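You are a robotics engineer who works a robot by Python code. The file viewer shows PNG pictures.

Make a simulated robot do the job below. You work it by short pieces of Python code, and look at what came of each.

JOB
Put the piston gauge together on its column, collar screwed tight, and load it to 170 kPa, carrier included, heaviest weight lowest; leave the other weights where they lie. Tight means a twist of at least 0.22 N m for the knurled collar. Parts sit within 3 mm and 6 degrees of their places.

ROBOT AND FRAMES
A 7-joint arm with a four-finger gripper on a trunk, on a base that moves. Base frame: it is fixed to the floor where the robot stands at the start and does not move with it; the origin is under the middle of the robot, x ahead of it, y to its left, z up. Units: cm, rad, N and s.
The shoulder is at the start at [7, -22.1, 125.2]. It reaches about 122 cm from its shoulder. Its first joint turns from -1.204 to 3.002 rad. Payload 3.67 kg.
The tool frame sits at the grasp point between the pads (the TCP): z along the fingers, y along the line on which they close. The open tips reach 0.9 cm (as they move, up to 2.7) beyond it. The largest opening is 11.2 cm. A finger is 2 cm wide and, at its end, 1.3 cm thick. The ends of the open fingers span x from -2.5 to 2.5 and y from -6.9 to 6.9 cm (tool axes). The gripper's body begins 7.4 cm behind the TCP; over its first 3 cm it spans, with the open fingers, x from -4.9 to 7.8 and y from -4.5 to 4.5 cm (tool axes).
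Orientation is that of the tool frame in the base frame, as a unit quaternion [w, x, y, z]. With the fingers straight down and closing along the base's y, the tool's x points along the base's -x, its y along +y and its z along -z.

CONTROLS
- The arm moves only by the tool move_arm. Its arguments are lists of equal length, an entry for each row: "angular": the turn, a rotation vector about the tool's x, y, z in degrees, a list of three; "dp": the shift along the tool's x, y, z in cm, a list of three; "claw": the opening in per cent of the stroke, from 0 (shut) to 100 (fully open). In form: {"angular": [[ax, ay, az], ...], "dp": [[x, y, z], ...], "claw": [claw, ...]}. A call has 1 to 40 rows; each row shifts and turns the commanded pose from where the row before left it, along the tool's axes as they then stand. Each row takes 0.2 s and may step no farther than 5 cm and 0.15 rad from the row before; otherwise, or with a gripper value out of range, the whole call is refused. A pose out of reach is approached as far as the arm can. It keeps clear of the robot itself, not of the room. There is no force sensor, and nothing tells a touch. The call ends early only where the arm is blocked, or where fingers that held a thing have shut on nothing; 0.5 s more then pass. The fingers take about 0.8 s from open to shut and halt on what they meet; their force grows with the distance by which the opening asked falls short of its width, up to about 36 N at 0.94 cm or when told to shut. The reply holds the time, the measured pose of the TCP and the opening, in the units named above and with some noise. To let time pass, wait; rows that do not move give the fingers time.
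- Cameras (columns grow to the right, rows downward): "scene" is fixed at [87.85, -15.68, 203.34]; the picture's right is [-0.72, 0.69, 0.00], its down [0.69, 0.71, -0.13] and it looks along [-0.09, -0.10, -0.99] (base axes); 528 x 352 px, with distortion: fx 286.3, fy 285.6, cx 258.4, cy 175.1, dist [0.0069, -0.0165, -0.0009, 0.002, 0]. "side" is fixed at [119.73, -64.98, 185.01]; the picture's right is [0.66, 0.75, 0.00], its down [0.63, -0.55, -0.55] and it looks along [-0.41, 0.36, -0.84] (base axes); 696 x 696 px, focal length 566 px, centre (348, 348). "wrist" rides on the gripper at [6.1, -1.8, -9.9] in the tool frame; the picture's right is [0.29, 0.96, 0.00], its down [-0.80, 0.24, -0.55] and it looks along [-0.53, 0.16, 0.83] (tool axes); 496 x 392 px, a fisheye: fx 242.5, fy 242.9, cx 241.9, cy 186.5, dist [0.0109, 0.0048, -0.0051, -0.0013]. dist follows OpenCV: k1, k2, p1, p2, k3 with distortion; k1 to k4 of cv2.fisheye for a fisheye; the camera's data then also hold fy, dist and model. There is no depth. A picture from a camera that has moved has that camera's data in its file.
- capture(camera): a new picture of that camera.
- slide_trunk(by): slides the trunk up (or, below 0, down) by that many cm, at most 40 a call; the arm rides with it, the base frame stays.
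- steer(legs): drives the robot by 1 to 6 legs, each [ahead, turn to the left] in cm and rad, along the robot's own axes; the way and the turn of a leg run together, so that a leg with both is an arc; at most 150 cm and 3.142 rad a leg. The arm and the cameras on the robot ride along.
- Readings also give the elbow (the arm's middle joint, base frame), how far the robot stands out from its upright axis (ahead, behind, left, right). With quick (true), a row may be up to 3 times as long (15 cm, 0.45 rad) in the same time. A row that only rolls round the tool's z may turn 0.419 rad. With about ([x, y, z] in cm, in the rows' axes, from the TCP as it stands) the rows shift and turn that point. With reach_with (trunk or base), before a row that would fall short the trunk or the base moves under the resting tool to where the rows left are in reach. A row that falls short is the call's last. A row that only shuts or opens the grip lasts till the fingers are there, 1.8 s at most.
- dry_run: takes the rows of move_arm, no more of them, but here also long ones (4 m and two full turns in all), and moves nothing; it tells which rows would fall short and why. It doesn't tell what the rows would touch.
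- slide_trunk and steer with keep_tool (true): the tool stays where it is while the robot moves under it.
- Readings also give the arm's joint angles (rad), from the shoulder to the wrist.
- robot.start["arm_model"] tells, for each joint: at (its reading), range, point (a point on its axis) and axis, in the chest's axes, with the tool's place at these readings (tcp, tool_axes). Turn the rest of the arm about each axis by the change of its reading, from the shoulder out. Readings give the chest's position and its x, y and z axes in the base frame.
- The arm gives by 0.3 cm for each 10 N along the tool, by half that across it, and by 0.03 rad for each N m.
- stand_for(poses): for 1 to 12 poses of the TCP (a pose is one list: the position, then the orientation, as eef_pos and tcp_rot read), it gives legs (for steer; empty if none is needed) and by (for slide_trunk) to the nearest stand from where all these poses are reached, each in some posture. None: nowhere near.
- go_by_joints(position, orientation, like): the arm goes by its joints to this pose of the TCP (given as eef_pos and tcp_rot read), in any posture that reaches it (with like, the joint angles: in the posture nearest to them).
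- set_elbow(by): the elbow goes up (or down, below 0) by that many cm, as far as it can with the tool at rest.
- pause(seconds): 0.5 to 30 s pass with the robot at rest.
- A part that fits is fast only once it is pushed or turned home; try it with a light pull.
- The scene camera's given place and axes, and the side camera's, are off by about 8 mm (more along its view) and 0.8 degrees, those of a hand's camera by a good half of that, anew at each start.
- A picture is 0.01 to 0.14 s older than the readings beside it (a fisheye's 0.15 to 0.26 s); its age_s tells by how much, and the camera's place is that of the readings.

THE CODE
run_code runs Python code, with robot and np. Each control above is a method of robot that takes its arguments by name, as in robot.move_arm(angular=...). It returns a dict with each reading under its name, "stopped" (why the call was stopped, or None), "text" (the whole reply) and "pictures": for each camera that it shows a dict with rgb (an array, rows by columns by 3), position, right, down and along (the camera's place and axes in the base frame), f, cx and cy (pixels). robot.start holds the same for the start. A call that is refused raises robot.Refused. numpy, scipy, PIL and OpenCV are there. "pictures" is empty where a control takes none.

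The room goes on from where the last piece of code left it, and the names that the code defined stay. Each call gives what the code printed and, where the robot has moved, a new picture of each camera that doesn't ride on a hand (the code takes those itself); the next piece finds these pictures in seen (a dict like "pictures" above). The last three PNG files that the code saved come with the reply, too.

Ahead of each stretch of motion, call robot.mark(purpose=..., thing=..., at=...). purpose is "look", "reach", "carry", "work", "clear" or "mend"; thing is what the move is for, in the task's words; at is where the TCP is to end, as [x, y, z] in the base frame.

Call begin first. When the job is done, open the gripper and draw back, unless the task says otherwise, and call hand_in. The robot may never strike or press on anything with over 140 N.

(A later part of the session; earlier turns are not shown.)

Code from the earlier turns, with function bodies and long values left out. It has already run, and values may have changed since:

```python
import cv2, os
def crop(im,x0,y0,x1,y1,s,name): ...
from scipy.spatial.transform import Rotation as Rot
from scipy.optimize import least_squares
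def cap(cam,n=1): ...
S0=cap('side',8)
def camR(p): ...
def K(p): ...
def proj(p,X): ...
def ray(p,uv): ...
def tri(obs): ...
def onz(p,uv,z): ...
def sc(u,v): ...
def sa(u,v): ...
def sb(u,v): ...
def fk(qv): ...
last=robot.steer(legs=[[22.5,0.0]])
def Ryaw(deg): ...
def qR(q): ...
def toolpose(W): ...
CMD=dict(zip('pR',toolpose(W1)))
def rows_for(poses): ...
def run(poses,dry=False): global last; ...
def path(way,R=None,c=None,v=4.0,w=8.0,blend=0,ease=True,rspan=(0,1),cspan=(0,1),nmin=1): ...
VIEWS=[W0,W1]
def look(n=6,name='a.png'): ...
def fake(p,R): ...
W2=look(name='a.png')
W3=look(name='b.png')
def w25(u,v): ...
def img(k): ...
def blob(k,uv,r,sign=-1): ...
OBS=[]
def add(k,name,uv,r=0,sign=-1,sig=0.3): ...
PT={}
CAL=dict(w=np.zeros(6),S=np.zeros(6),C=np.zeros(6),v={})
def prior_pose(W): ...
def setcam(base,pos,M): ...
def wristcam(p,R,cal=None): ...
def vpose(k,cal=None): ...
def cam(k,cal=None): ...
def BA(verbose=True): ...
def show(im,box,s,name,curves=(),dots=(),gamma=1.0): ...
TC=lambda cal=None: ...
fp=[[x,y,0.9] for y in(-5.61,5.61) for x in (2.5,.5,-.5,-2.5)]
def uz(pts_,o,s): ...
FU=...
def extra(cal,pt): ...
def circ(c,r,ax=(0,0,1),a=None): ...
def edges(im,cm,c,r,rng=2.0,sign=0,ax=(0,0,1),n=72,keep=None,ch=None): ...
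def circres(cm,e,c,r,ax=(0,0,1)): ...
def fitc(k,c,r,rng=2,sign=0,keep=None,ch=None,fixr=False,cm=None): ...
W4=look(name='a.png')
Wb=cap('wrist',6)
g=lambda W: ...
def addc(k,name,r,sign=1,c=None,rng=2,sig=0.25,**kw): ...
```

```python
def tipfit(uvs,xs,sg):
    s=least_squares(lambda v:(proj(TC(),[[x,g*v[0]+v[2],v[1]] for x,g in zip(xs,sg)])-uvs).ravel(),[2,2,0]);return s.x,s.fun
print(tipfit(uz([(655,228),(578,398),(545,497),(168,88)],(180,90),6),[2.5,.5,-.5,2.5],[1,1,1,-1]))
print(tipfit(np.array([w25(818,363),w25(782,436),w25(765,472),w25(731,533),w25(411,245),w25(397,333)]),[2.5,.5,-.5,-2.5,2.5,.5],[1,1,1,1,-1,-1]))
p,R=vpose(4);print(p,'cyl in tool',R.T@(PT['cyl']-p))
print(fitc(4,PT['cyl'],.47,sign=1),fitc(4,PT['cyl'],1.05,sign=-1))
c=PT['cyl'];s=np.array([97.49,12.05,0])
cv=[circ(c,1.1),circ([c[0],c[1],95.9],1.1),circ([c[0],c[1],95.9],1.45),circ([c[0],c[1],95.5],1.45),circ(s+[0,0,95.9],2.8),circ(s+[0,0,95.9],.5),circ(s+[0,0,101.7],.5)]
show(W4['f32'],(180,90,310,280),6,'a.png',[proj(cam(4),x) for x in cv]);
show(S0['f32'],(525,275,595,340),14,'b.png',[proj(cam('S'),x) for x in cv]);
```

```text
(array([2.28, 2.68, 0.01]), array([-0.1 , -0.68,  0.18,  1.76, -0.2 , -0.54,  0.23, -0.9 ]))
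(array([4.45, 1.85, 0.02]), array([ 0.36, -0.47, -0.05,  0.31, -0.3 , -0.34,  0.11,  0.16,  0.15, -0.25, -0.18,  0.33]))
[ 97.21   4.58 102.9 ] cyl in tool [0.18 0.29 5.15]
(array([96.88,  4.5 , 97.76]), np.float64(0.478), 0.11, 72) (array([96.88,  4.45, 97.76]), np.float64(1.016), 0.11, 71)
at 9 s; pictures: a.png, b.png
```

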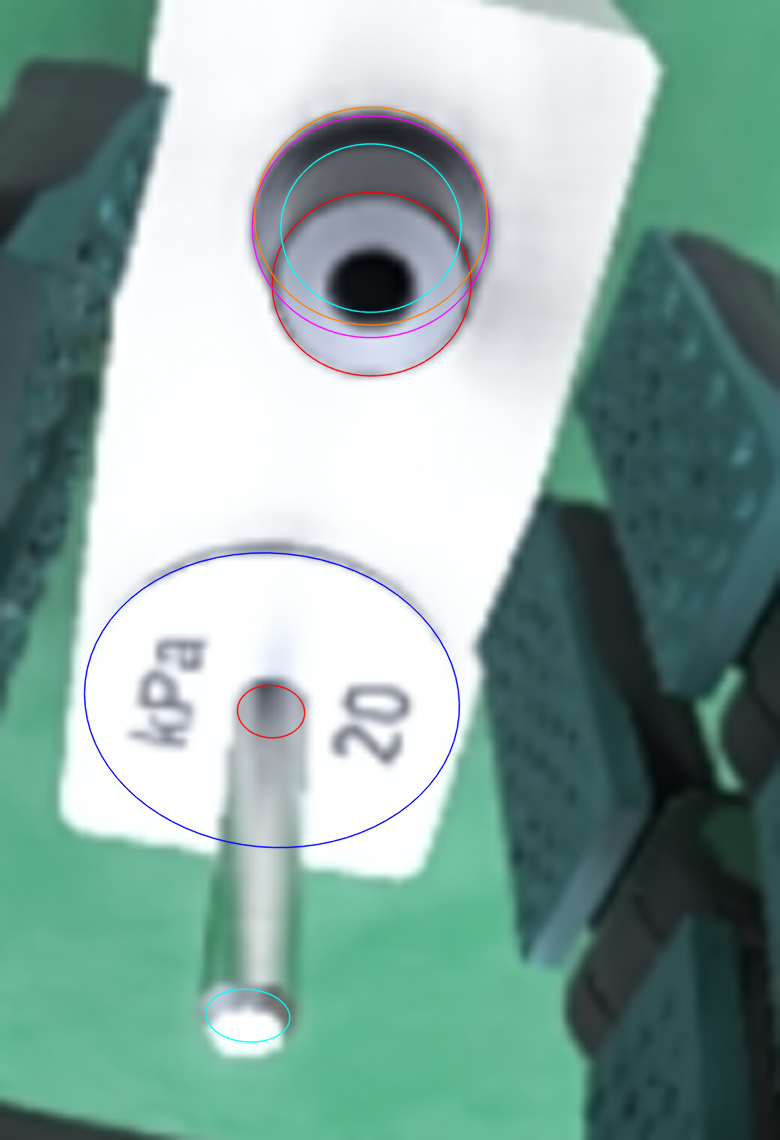

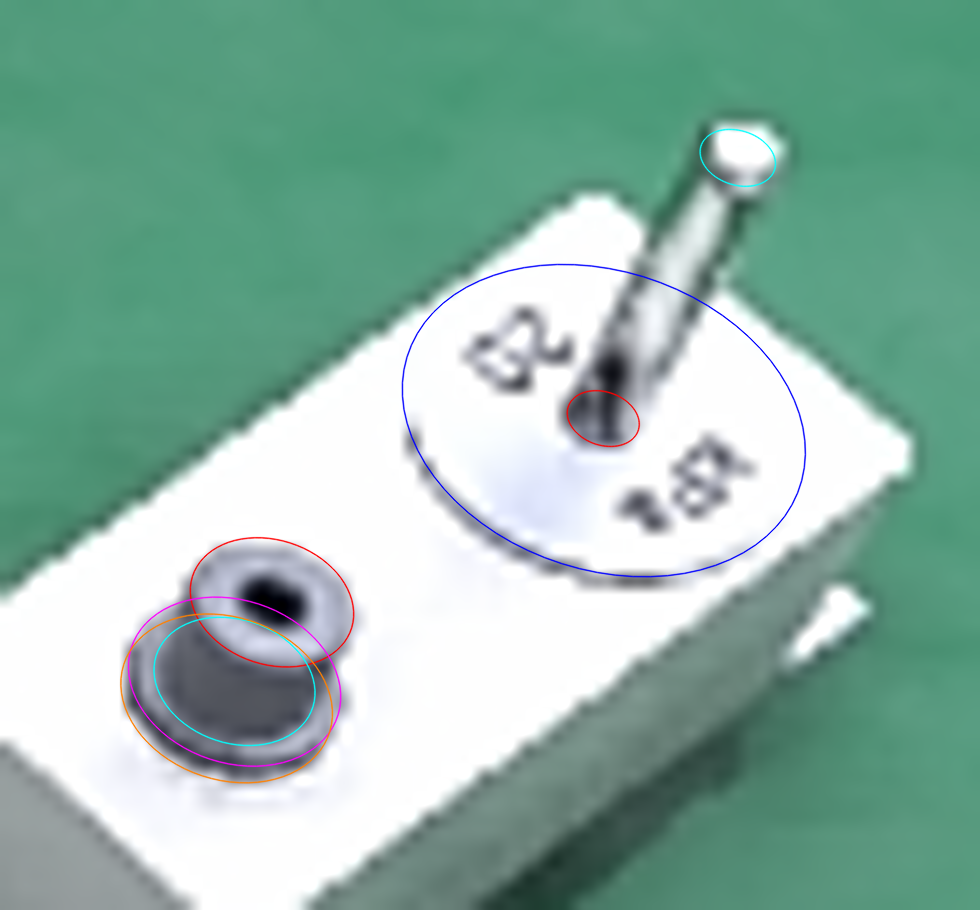

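```python
robot.mark(purpose='reach',thing='cylinder',at=[96.83,4.45,98.9])
ps=path([[96.83,4.45,98.9]],v=2)
ps.append((ps[-1][0],ps[-1][1],11))
run(ps);W5=look(name='a.png')
p,R=vpose(5);print(p,fitc(5,PT['cyl'],.47,rng=4,sign=1))
for n in ['cyl','rs1','rs2','stem']: print(n,proj(cam(5),PT[n])*2.5)
```

```text
t 10.6 stop None cmd [96.83  4.45 98.9 ] err [0.22 0.08 0.03] rot err [ 0.    0.   -0.07] w 2.04 q [2.334, -0.255, 0.286, 1.662, -0.059, -0.644, -0.972]
view 5 cam-derived err [0.092, 0.08, 0.101] [ 0.    0.07 -0.15]
[96.93  4.5  98.94] (array([96.9 ,  4.52, 97.76]), np.float64(0.49), 0.12, 72)
cyl [[590.93 416.74]]
rs1 [[687.48 200.18]]
rs2 [[550.5  172.92]]
stem [[531.56 778.69]]
at 11 s; pictures: scene, side, a.png
```

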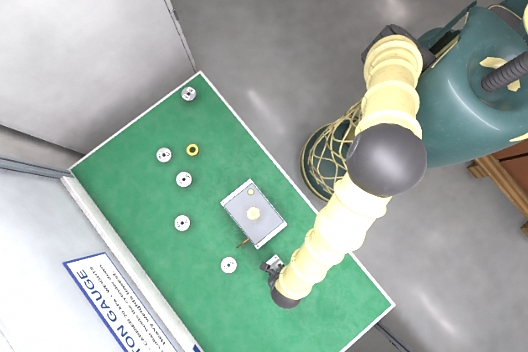

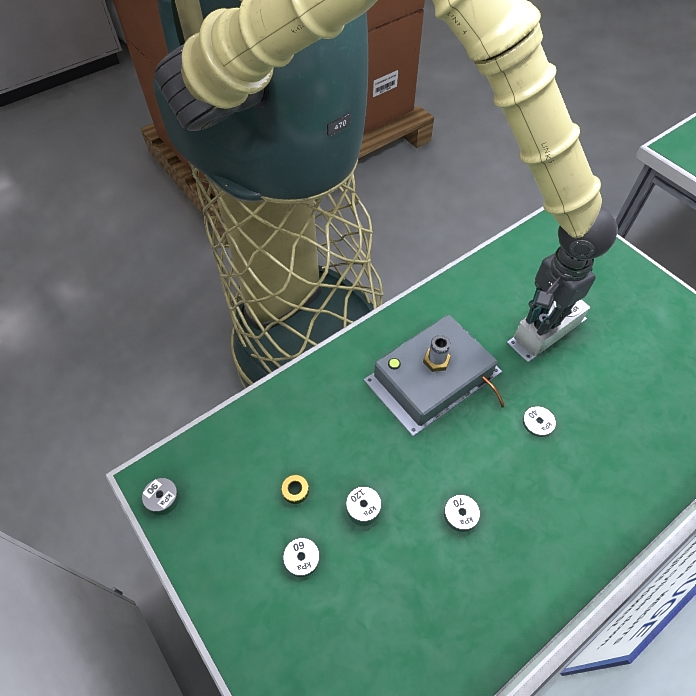

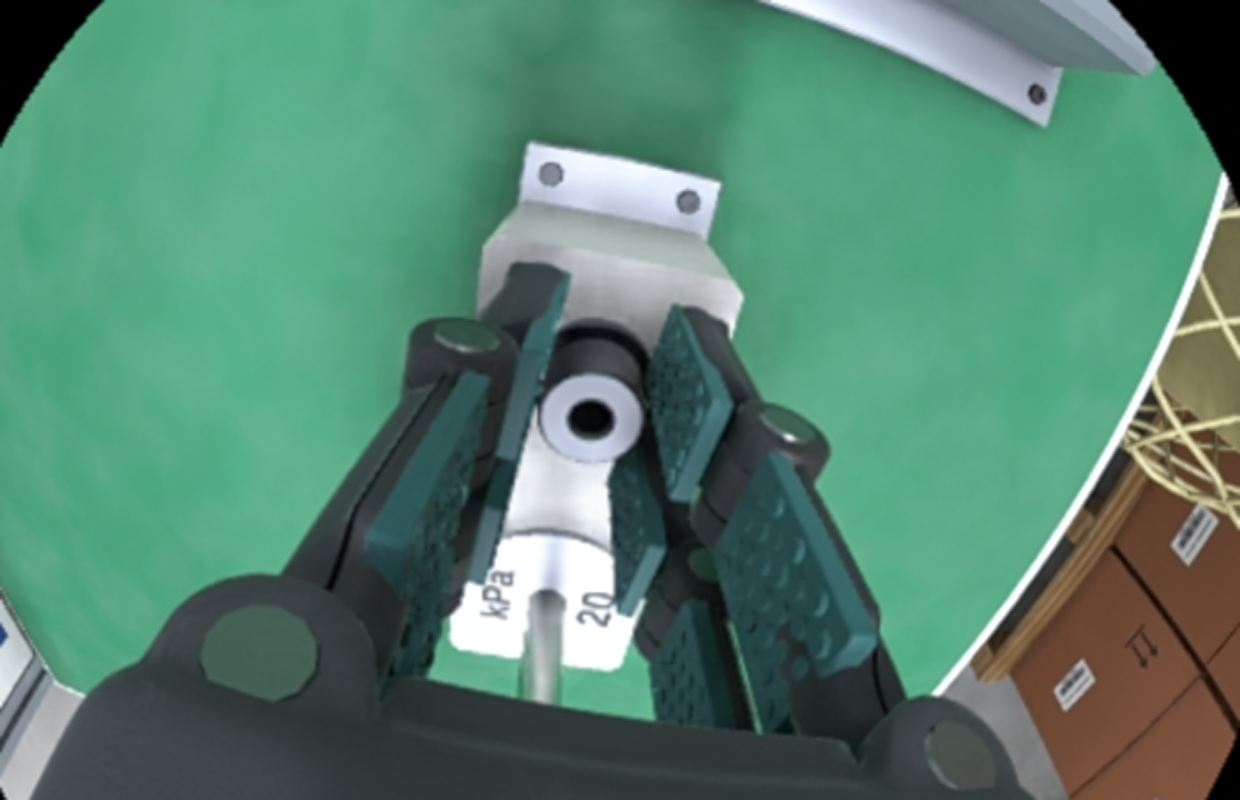

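```python
def hold(ps,n=1,c=None):
    p,R,c0=ps[-1] if ps else (CMD['p'],CMD['R'],CMD['c'])
    return ps+[(p,R,c0 if c is None else c)]*n
add(5,'rs2',w25(551,173),8);add(5,'rs1',w25(688,201),8);add(5,'s4',w25(1037,94),6);add(4,'s4',w25(982,89),6)
robot.mark(purpose='carry',thing='cylinder',at=[89.17,-16.82,105.1])
run(hold(path([[96.85,4.47,111.5],[89.17,-16.82,111.5]],v=3.5,blend=6)));W6=look(name='a.png');S6=cap('side',6)
show(S6['f32'],(400,270,500,380),10,'b.png');
```

```text
t 13.9 stop None cmd [ 89.17 -16.82 111.5 ] err [ 0.15 -0.05  0.1 ] rot err [ 0.09  0.07 -0.07] w 2.04 q [2.641, 0.04, 0.147, 1.988, -0.169, -0.672, -1.157]
view 6 cam-derived err [0.105, -0.018, 0.114] [ 0.02  0.14 -0.1 ]
at 14 s; pictures: scene, side, a.png, b.png
```

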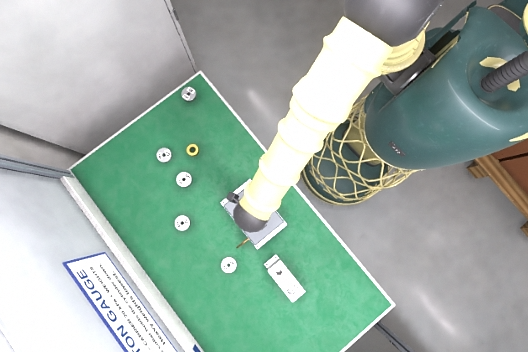

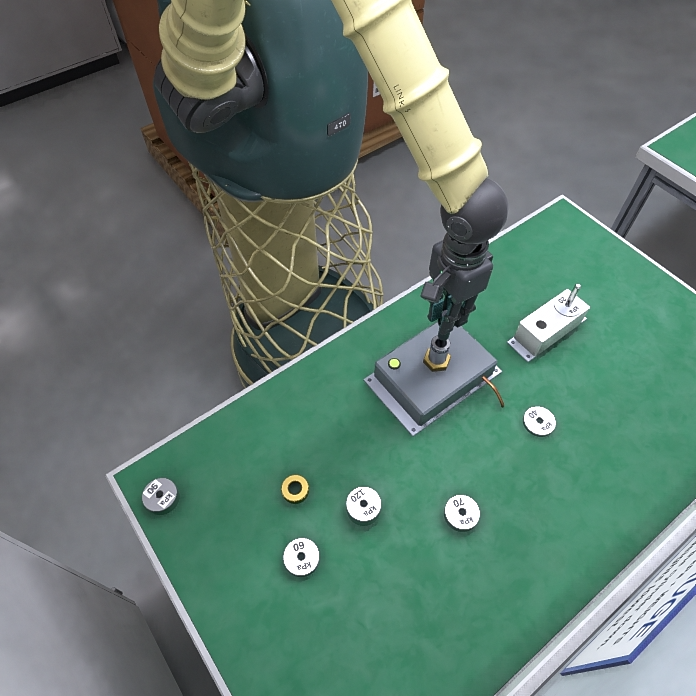

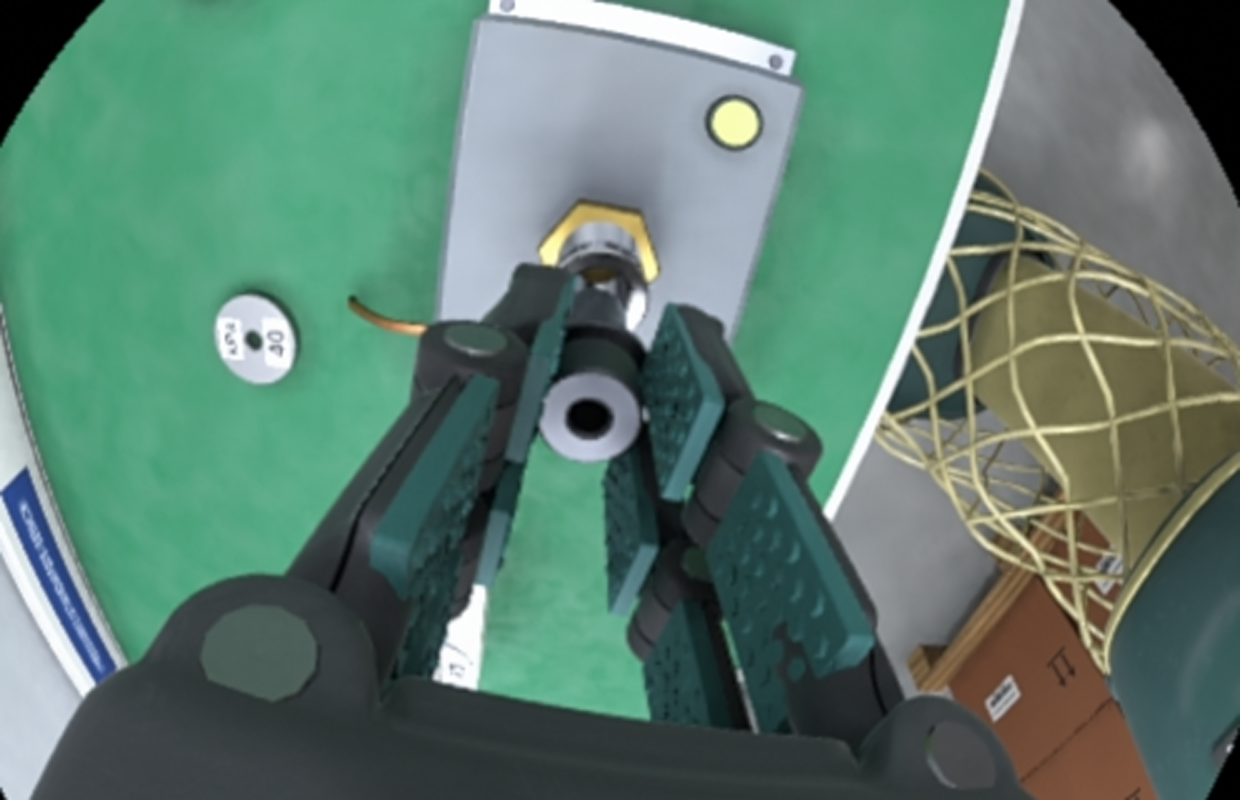

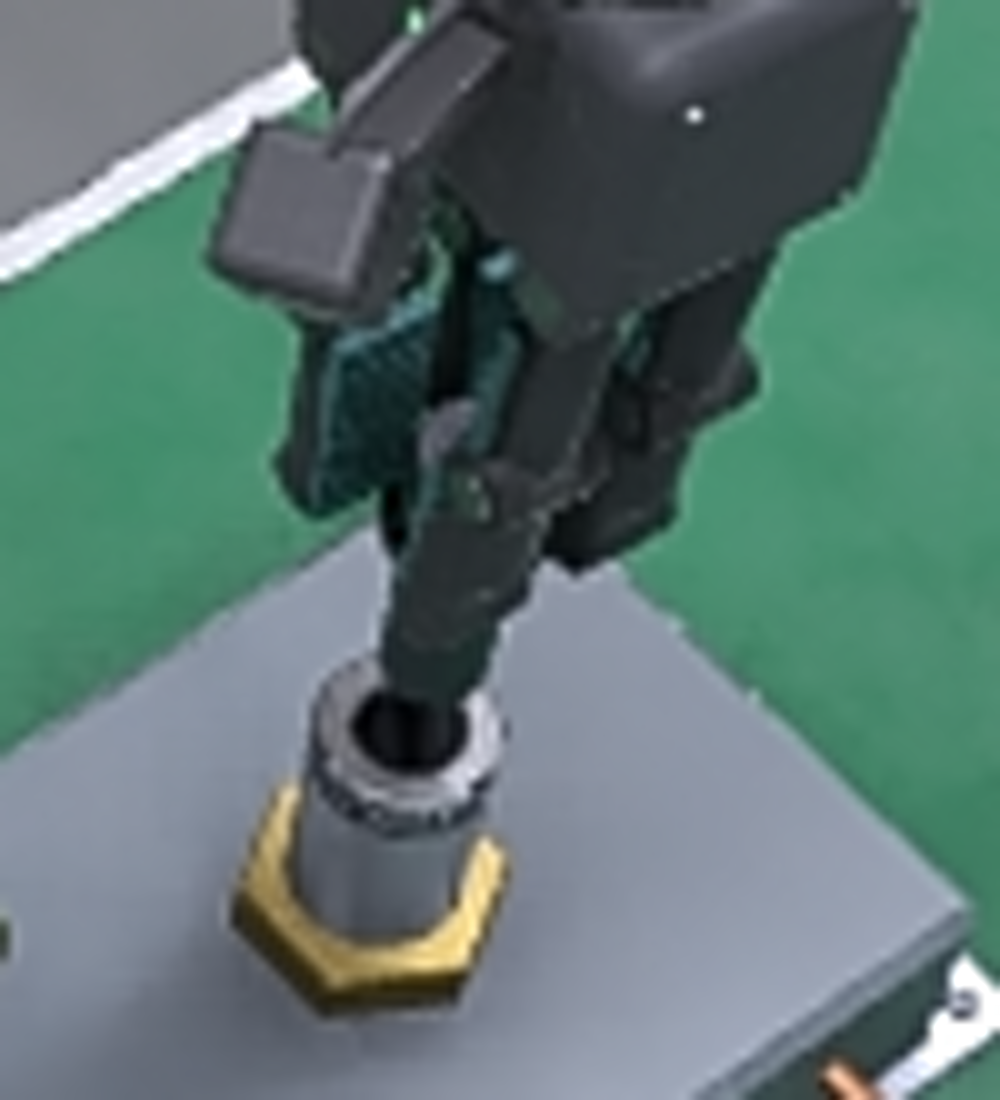

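```python
for n,uv,r in [('s1',(776,61),5),('w40',(255,340),7)]: add(6,n,w25(*uv),r)
add(6,'s2',w25(507,5))
for k in ['S',2,6]: addc(k,'lvl',1.0,sign=-1,rng=3)
addc(6,'w40',2.9,sign=-1,ch=[1,0,1],rng=3)
BA(False)
for v in CAL['v']: print(v,CAL['v'][v][:3],np.degrees(CAL['v'][v][3:]), (vpose(v)[0]-VIEWS[v]['cmd']['p'],Rot.from_matrix(vpose(v)[1]@VIEWS[v]['cmd']['R'].T).as_rotvec(degrees=True)) if v>1 else '')
print(PT['col'],PT['cyl'],[(o[1],proj(cam(6),PT[o[1]])[0]-o[2]) for o in OBS if o[0]==6])
p,R=vpose(6);zt=vpose(5)[0][2]-PT['cyl'][2]
ct=fitc(6,[0,0,zt],.48,sign=1,cm=TC(),rng=3);print(ct,fitc(6,[0,0,zt],1.03,sign=-1,cm=TC(),rng=3));ct=ct[0]
cv=[circ(p+R@(ct+[0,0,d]),r,R[:,2]) for d,r in [(0,1.1),(2.2,1.45),(5.2,1.0)]]+[circ(PT['col'],1.08),circ(PT['col'],1.62)]
show(W6['f32'],(205,70,275,195),10,'a.png',[proj(cam(6),x) for x in cv],gamma=.6);
show(W6['f32'],(205,70,275,195),10,'b.png',gamma=.6);
show(S6['f32'],(420,300,470,370),16,'c.png',[proj(cam('S'),x) for x in cv],gamma=.6);
```

```text
S lvl [ 84.34 -23.3   95.94] 0.929 0.1 72
2 lvl [ 84.34 -23.34  95.94] 0.945 0.1 72
6 lvl [ 84.35 -23.26  95.94] 0.933 0.09 72
6 w40 [109.01  -9.43  90.91] 2.859 0.11 72
cost 17.09808047754936 n 110 wrist [-0.14  0.34  0.01] [-0.24  0.19 -0.04] sd [0.03 0.03 0.03] [0.12 0.11 0.08]
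0 [-0.01  0.01 -0.  ] [ 0.02 -0.   -0.  ] 
1 [ 0.03 -0.    0.01] [ 0.   -0.03 -0.02] 
2 [-0.05  0.05 -0.04] [-0.02  0.05  0.03] (array([-0.1 , -0.02,  0.04]), array([0.06, 0.04, 0.06]))
3 [-0.04 -0.02  0.02] [0.01 0.   0.03] (array([-0.03,  0.01, -0.  ]), array([-0.01, -0.07,  0.07]))
4 [ 0.08  0.01 -0.01] [ 0.01 -0.01 -0.02] (array([ 0.11,  0.04, -0.1 ]), array([ 0.04,  0.1 , -0.04]))
5 [-0.01 -0.01 -0.  ] [-0.    0.    0.01] (array([0.09, 0.05, 0.04]), array([-0.  ,  0.03, -0.06]))
6 [-0.   -0.03  0.02] [-0.01 -0.   -0.02] (array([ 0.08, -0.05,  0.09]), array([ 0.03,  0.07, -0.08]))
[ 89.16 -16.81 101.64] [96.89  4.48 97.72] [('s1', array([0.15, 0.07])), ('s2', array([ 0.16, -0.01])), ('lvl', array([-0.02, -0.08])), ('w40', array([-0.13, -0.01]))]
(array([-0.03, -0.  ,  1.23]), np.float64(0.496), 0.11, 72) (array([-0.01, -0.  ,  1.23]), np.float64(1.054), 0.2, 72)
at 14 s; pictures: a.png, b.png, c.png
```

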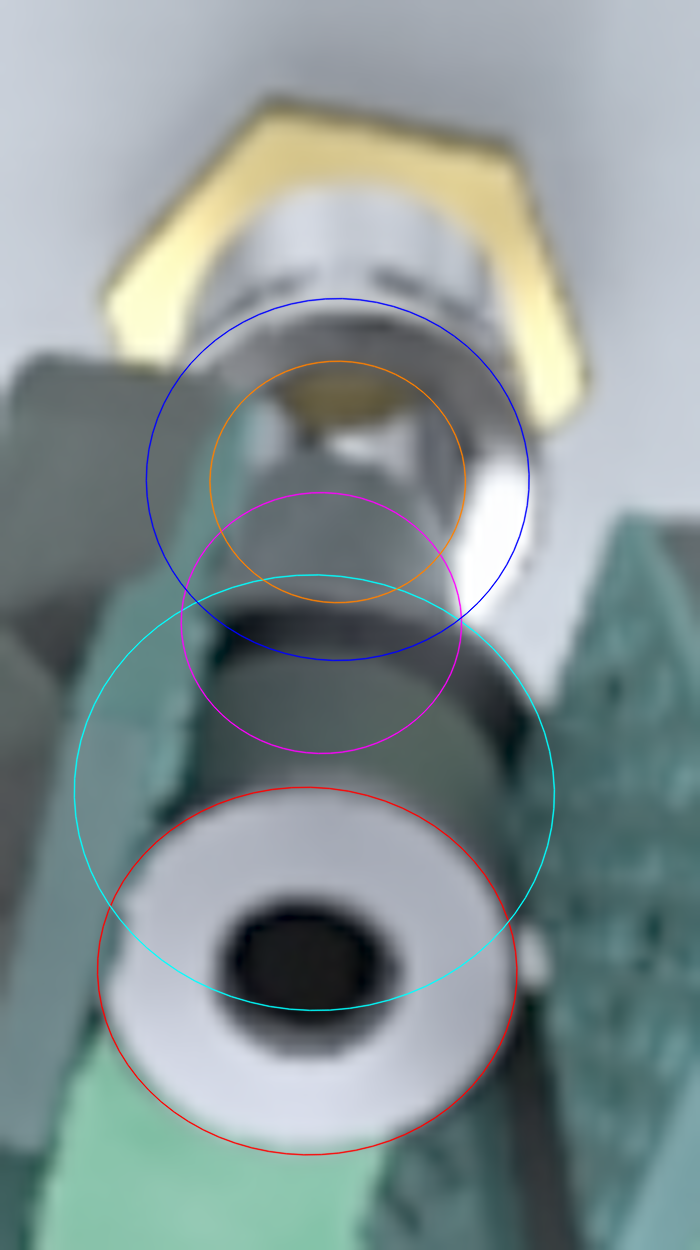

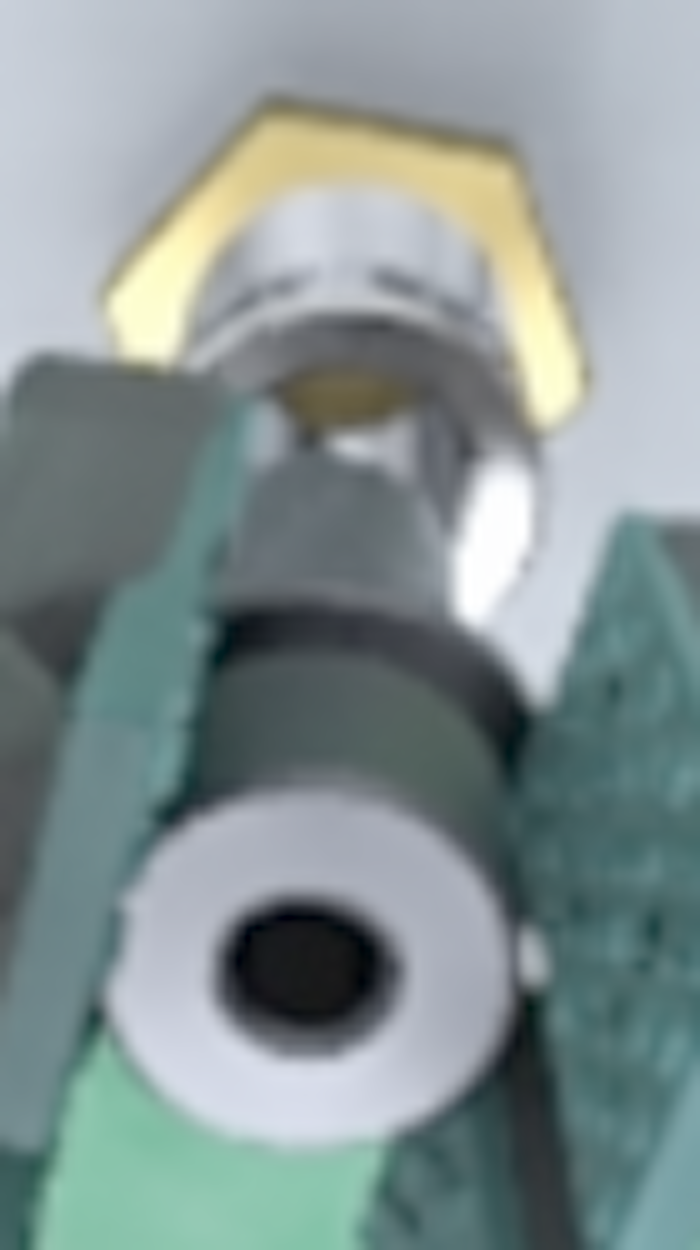

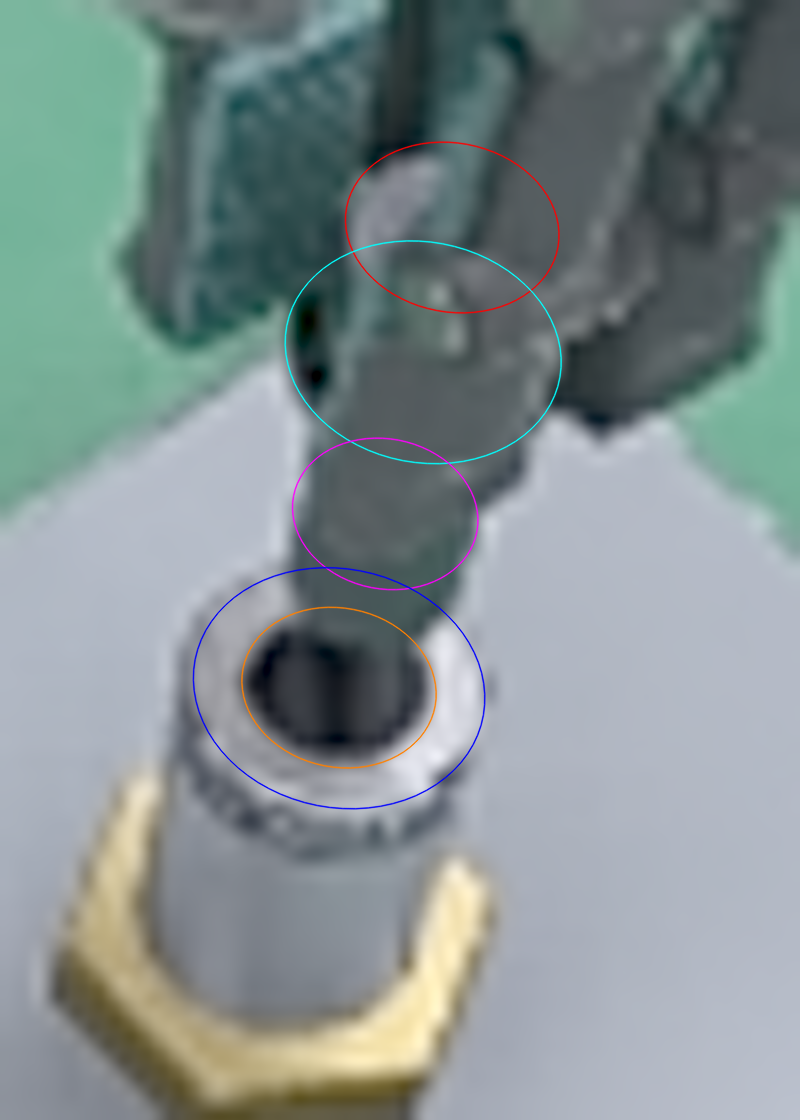

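```python
robot.mark(purpose='carry',thing='cylinder',at=[89.06,-16.76,105.05])
run(path([[89.06,-16.76,110],[89.06,-16.76,108.2]],v=1.2,blend=1))
W7=look(name='a.png')
if last['eef_pos'][2]-CMD['p'][2]<0.28 and not last['stopped']:
    ct2=fitc(7,ct,.48,sign=1,cm=TC(),rng=3);print(ct2)
    if np.linalg.norm(ct2[0]-ct)<0.06:
        run(hold(path([[89.06,-16.76,105.05]],v=1.2)));W8=look(name='b.png');print(fitc(8,ct,.48,sign=1,cm=TC(),rng=3))
S_=cap('side',6);show(S_['f32'],(410,300,480,380),12,'c.png',gamma=.7);
```

```text
t 15.0 stop None cmd [ 89.06 -16.76 108.2 ] err [ 0.08 -0.24 -0.1 ] rot err [ 0.09  0.07 -0.07] w 2.04 q [2.594, 0.033, 0.141, 2.0, -0.178, -0.611, -1.148]
view 7 cam-derived err [0.131, -0.138, -0.022] [-0.04  0.15 -0.09]
(array([-0.03, -0.01,  1.23]), np.float64(0.495), 0.12, 72)
t 16.2 stop None cmd [ 89.06 -16.76 105.05] err [0.03 0.06 0.24] rot err [ 0.    0.   -0.07] w 2.04 q [2.548, 0.024, 0.136, 2.007, -0.185, -0.557, -1.141]
view 8 cam-derived err [-0.105, -0.167, 0.246] [0.04 0.12 0.01]
(array([-0.03, -0.01,  1.23]), np.float64(0.497), 0.11, 72)
at 16 s; pictures: scene, side, a.png, b.png, c.png
```

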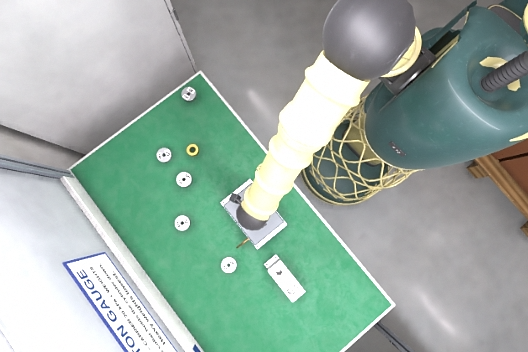

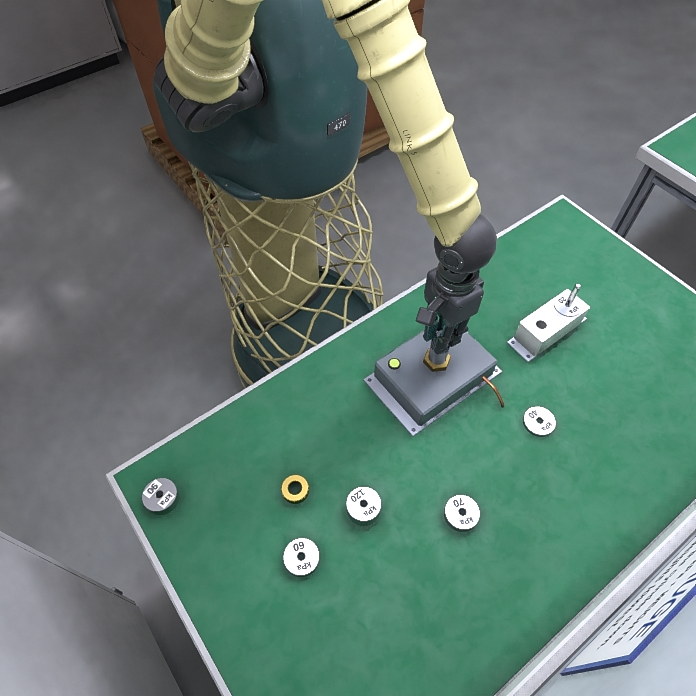

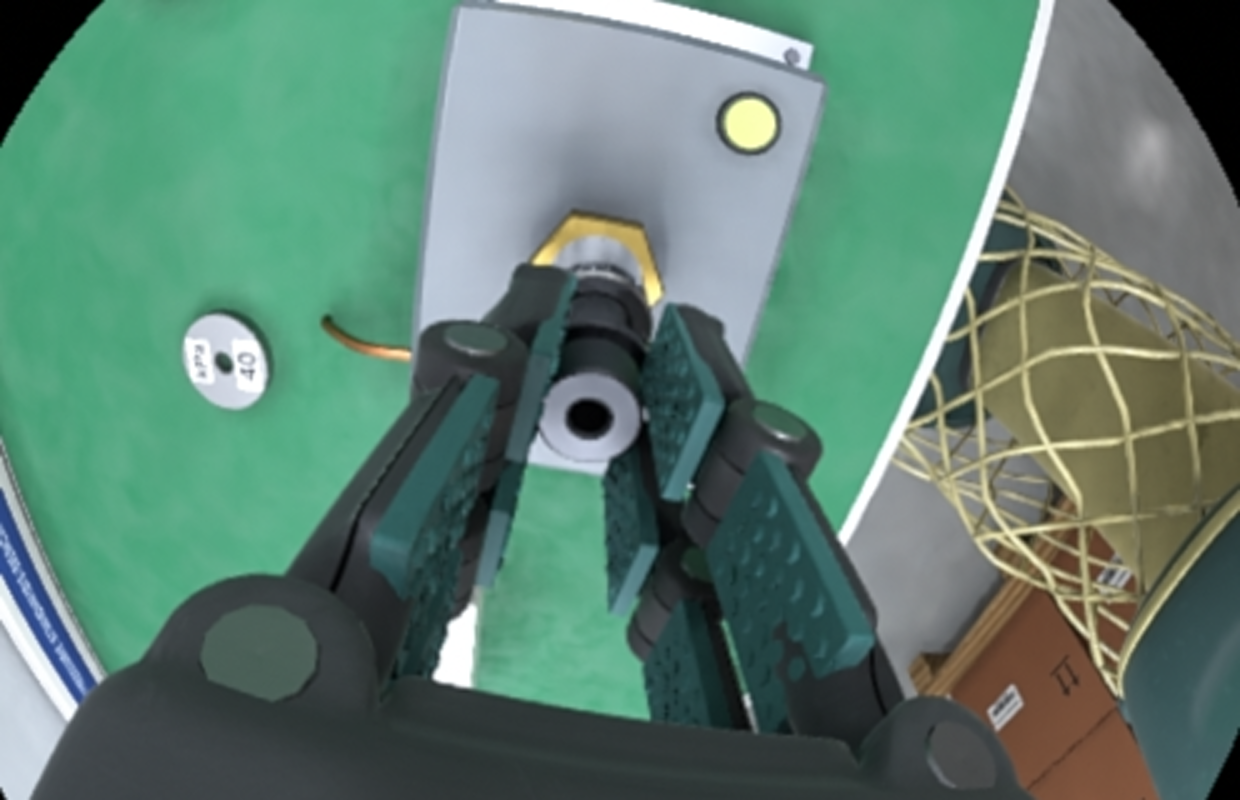

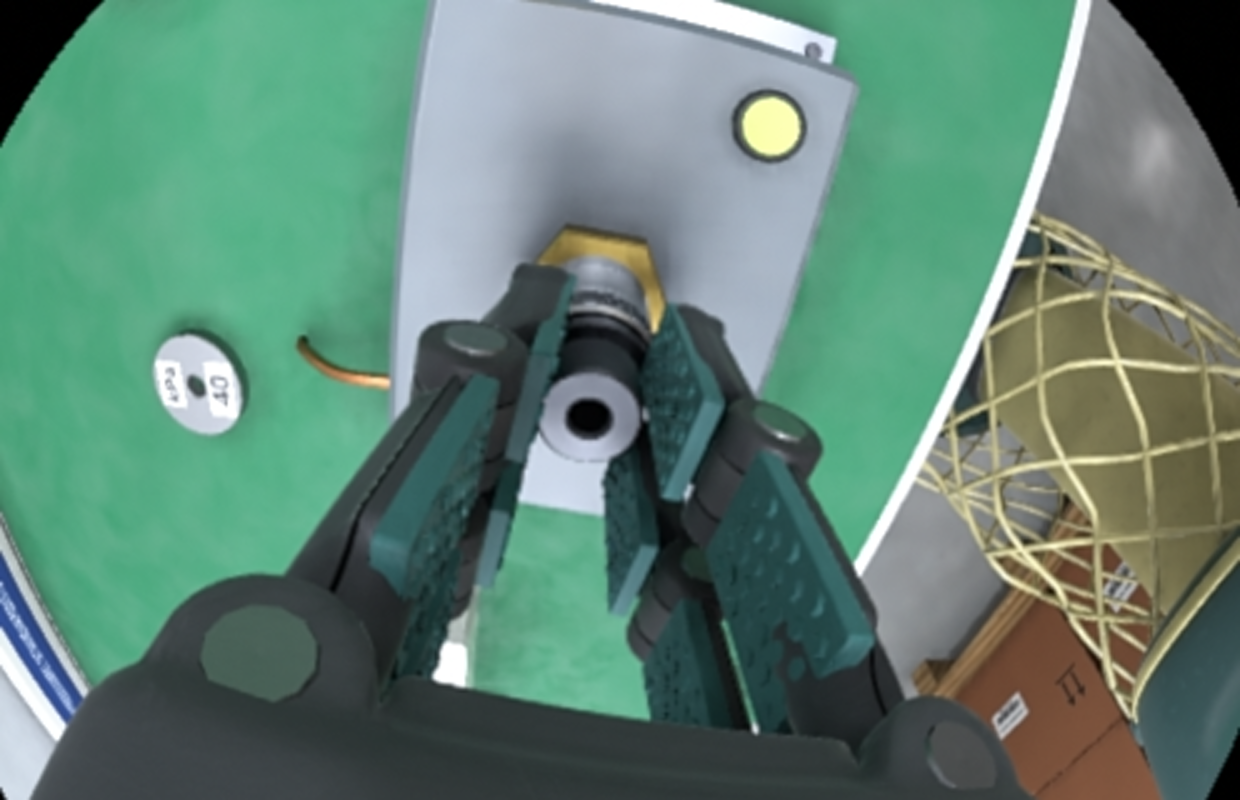

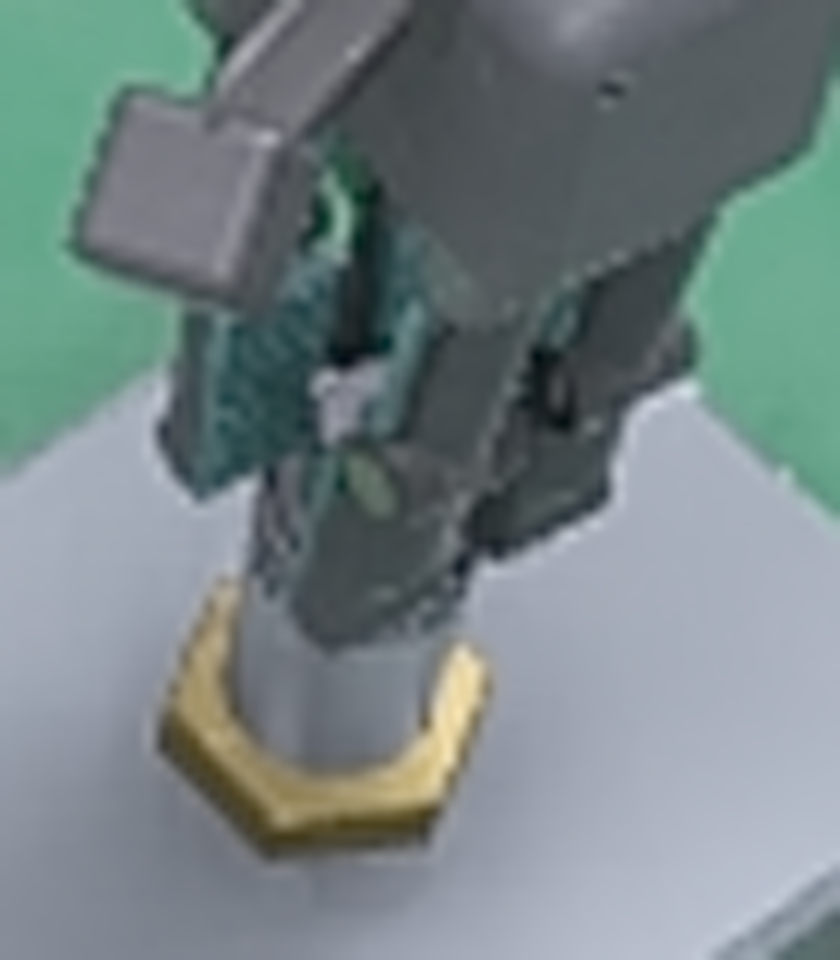

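```python
W8['contact']=True
for k in (7,8):
    addc(k,'lvl',.93,sign=-1,rng=3);addc(k,'w40',2.87,sign=-1,ch=[1,0,1],rng=3)
robot.mark(purpose='clear',thing='cylinder',at=[89.06,-16.76,110])
run(hold([],1,c=42))
robot.mark(purpose='reach',thing='collar',at=[89.3,-51.4,92.6])
run(hold(path([[89.06,-16.8,111],[89.25,-49,104],[89.25,-51.4,97]],c=62,v=4.5,blend=5,cspan=(.15,.7))));W9=look(name='a.png')
S9=cap('side',6);show(S9['f32'],(410,310,480,380),12,'c.png',gamma=.8);
for n in ['collar','w60','w120','w90','w70','s1','s2','lvl']: print(n,proj(cam(9),PT[n])*2.5)
```

```text
7 lvl [ 84.38 -23.36  95.92] 0.918 0.09 72
7 w40 [109.04  -9.54  90.82] 2.869 0.14 72
8 lvl [ 84.29 -23.3   95.92] 0.921 0.1 72
8 w40 [108.99  -9.47  90.82] 2.869 0.16 72
t 17.2 stop None cmd [ 89.06 -16.76 105.05] err [-0.03  0.07 -0.07] rot err [ 0.    0.   -0.07] w 4.69 q [2.545, 0.024, 0.136, 2.007, -0.185, -0.552, -1.141]
t 21.5 stop None cmd [ 89.25 -51.4   97.  ] err [ 0.14  0.12 -0.04] rot err [-0.07  0.09  0.02] w 7.05 q [2.443, 0.471, -0.201, 1.829, -0.419, -0.555, -1.504]
view 9 cam-derived err [-0.0, 0.054, -0.038] [-0.09  0.14 -0.16]
collar [[591.61 337.8 ]]
w60 [[264.53  98.26]]
w120 [[269.34 520.95]]
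w90 [[1136.47  -96.75]]
w70 [[145.68 650.37]]
s1 [[682.2 767.9]]
s2 [[445.13 741.7 ]]
lvl [[628.21 880.74]]
at 21 s; pictures: scene, side, a.png, c.png
```

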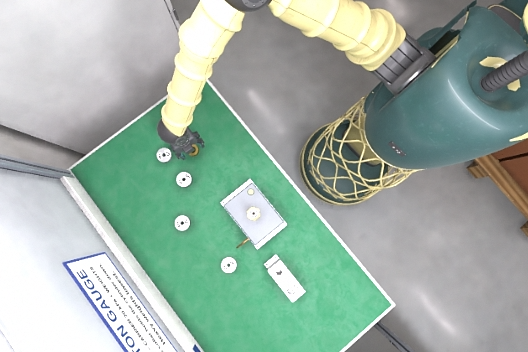

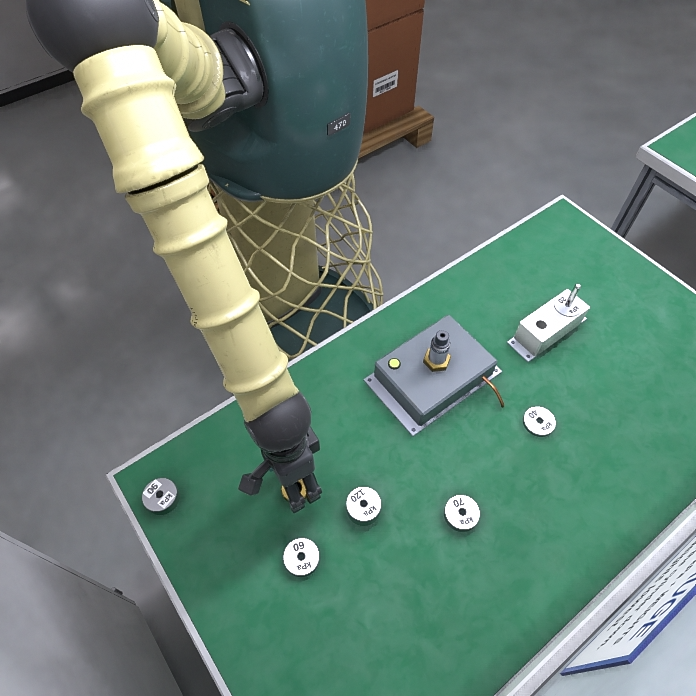

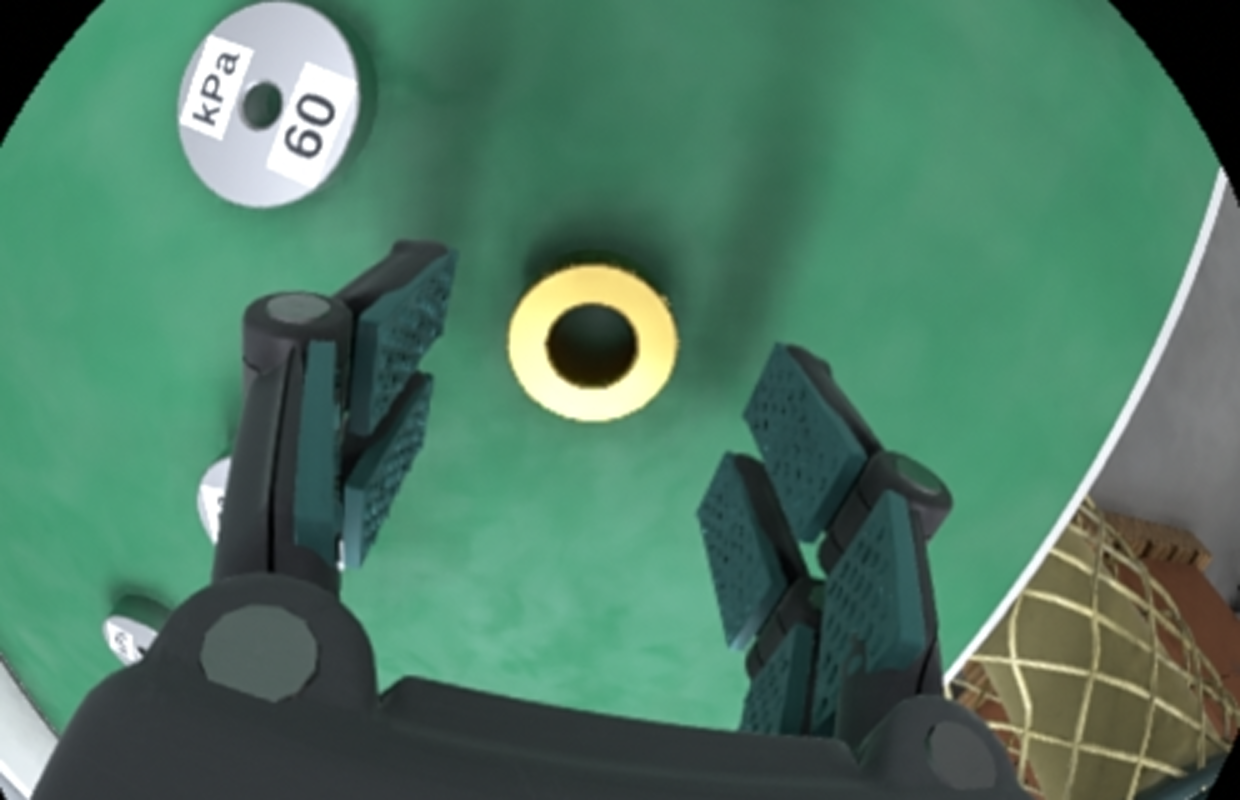

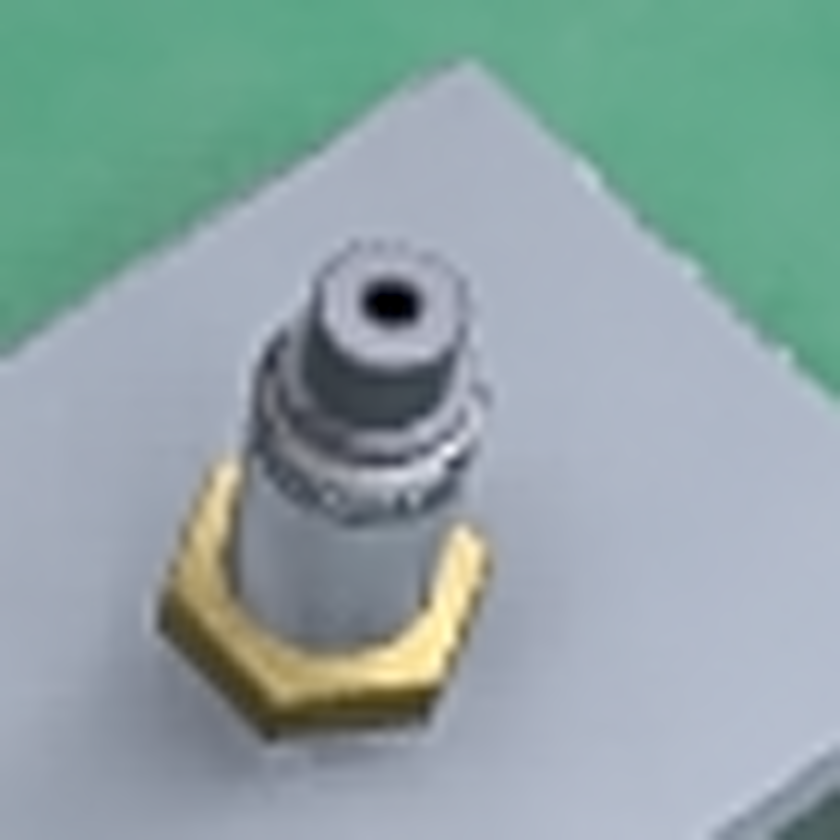

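```python
for k in ['S',1,9]:
    addc(k,'collar',2.3,sign=-1,ch=[1,0,0],rng=4 if k==9 else 2,sig=.15);addc(k,'w60',2.9,sign=-1,ch=[1,0,1],rng=4 if k==9 else 2,sig=.2)
for k in ['S',1]: addc(k,'w90',2.9,sign=-1,ch=[1,0,1],sig=.2)
BA(False)
def rep(vs):
    for v in vs: print(v,CAL['v'].get(v,np.zeros(6))[:3],'pose',vpose(v)[0],'vs cmd',vpose(v)[0]-VIEWS[v]['cmd']['p'],Rot.from_matrix(vpose(v)[1]@VIEWS[v]['cmd']['R'].T).as_rotvec(degrees=True))
rep(range(2,10))
for n in ['collar','col','w60','w90','w120','w70','w40','s1','lvl']: print(n,PT[n])
for k in ['S',1,9]: print(fitc(k,PT['collar'],2.3,sign=-1,ch=[1,0,0]),fitc(k,PT['collar'],1.22,sign=1),fitc(k,PT['w60'],2.9,sign=-1,ch=[1,0,1]),fitc(k,PT['w60'],.64,sign=1))
c=PT['collar'];w=PT['w60']
cv=[circ(c,2.3),circ([c[0],c[1],89.6],2.3),circ(w,2.9),circ([w[0],w[1],89.6],2.9)]
show(W9['f32'],(60,0,290,180),5,'a.png',[proj(cam(9),x) for x in cv],gamma=.5);
VIEWS.append(S9);print(fitc(len(VIEWS)-1,[89.16,-16.8,104.0],.48,sign=1,cm=cam('S')));VIEWS.pop();
```

```text
S collar [ 89.3  -51.41  91.36] 2.3 0.1 72
S w60 [ 98.81 -57.67  91.03] 2.904 0.09 72
1 collar [ 89.3  -51.39  91.36] 2.312 0.11 72
1 w60 [ 98.82 -57.71  91.03] 2.91 0.13 72
9 collar [ 89.28 -51.16  91.36] 2.313 0.12 72
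9 w60 [ 98.94 -57.55  91.03] 2.928 0.13 71
S w90 [ 74.99 -69.5   91.79] 2.894 0.1 71
1 w90 [ 74.97 -69.53  91.79] 2.899 0.11 72
cost 24.190836659253673 n 122 wrist [-0.12  0.33  0.02] [-0.27  0.11 -0.06] sd [0.03 0.03 0.03] [0.1  0.09 0.07]
2 [-0.04  0.06 -0.04] pose [ 83.91 -23.01 113.54] vs cmd [-0.09 -0.01  0.04] [0.03 0.06 0.06]
3 [-0.05 -0.02  0.02] pose [ 89.96 -10.99 111.99] vs cmd [-0.04  0.01 -0.01] [-0.01 -0.07  0.06]
4 [ 0.07  0.   -0.  ] pose [ 97.21   4.59 102.9 ] vs cmd [ 0.11  0.04 -0.1 ] [ 0.03  0.1  -0.04]
5 [-0.02 -0.01 -0.  ] pose [96.92  4.49 98.94] vs cmd [0.09 0.04 0.04] [-0.    0.03 -0.06]
6 [-0.01 -0.03  0.01] pose [ 89.25 -16.87 111.58] vs cmd [ 0.08 -0.05  0.08] [ 0.02  0.08 -0.07]
7 [-0.04  0.04  0.04] pose [ 89.09 -16.85 108.2 ] vs cmd [ 0.03 -0.09  0.  ] [ 0.04  0.07 -0.06]
8 [ 0.03 -0.01  0.01] pose [ 89.06 -16.82 105.31] vs cmd [-0.   -0.06  0.26] [ 0.02  0.04 -0.03]
9 [-0.01 -0.08 -0.06] pose [ 89.29 -51.42  96.91] vs cmd [ 0.04 -0.02 -0.09] [-0.06  0.08 -0.04]
collar [ 89.28 -51.33  91.53]
col [ 89.16 -16.81 101.7 ]
w60 [ 98.77 -57.61  91.24]
w90 [ 74.99 -69.39  91.96]
w120 [ 99.42 -44.58  92.72]
w70 [111.12 -32.91  91.48]
w40 [109.05  -9.44  90.83]
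s1 [ 81.64 -26.86  90.32]
lvl [ 84.34 -23.3   95.99]
(array([ 89.29, -51.35,  91.53]), np.float64(2.291), 0.1, 72) (array([ 89.27, -51.34,  91.53]), np.float64(1.23), 0.09, 72) (array([ 98.77, -57.6 ,  91.24]), np.float64(2.894), 0.14, 72) (array([ 98.76, -57.61,  91.24]), np.float64(0.65), 0.09, 72)
(array([ 89.28, -51.34,  91.53]), np.float64(2.301), 0.09, 72) (array([ 89.25, -51.36,  91.53]), np.float64(1.153), 0.13, 72) (array([ 98.74, -57.61,  91.24]), np.float64(2.902), 0.14, 72) (array([ 98.71, -57.61,  91.24]), np.float64(0.561), 0.11, 72)
(array([ 89.27, -51.33,  91.53]), np.float64(2.279), 0.11, 72) (array([ 89.28, -51.34,  91.53]), np.float64(1.255), 0.16, 72) (array([ 98.77, -57.61,  91.24]), np.float64(2.876), 0.14, 71) (array([ 98.74, -57.59,  91.24]), np.float64(0.64), 0.19, 68)
(array([ 89.05, -16.76, 104.  ]), np.float64(0.435), 0.07, 72)
at 21 s; pictures: a.png
```

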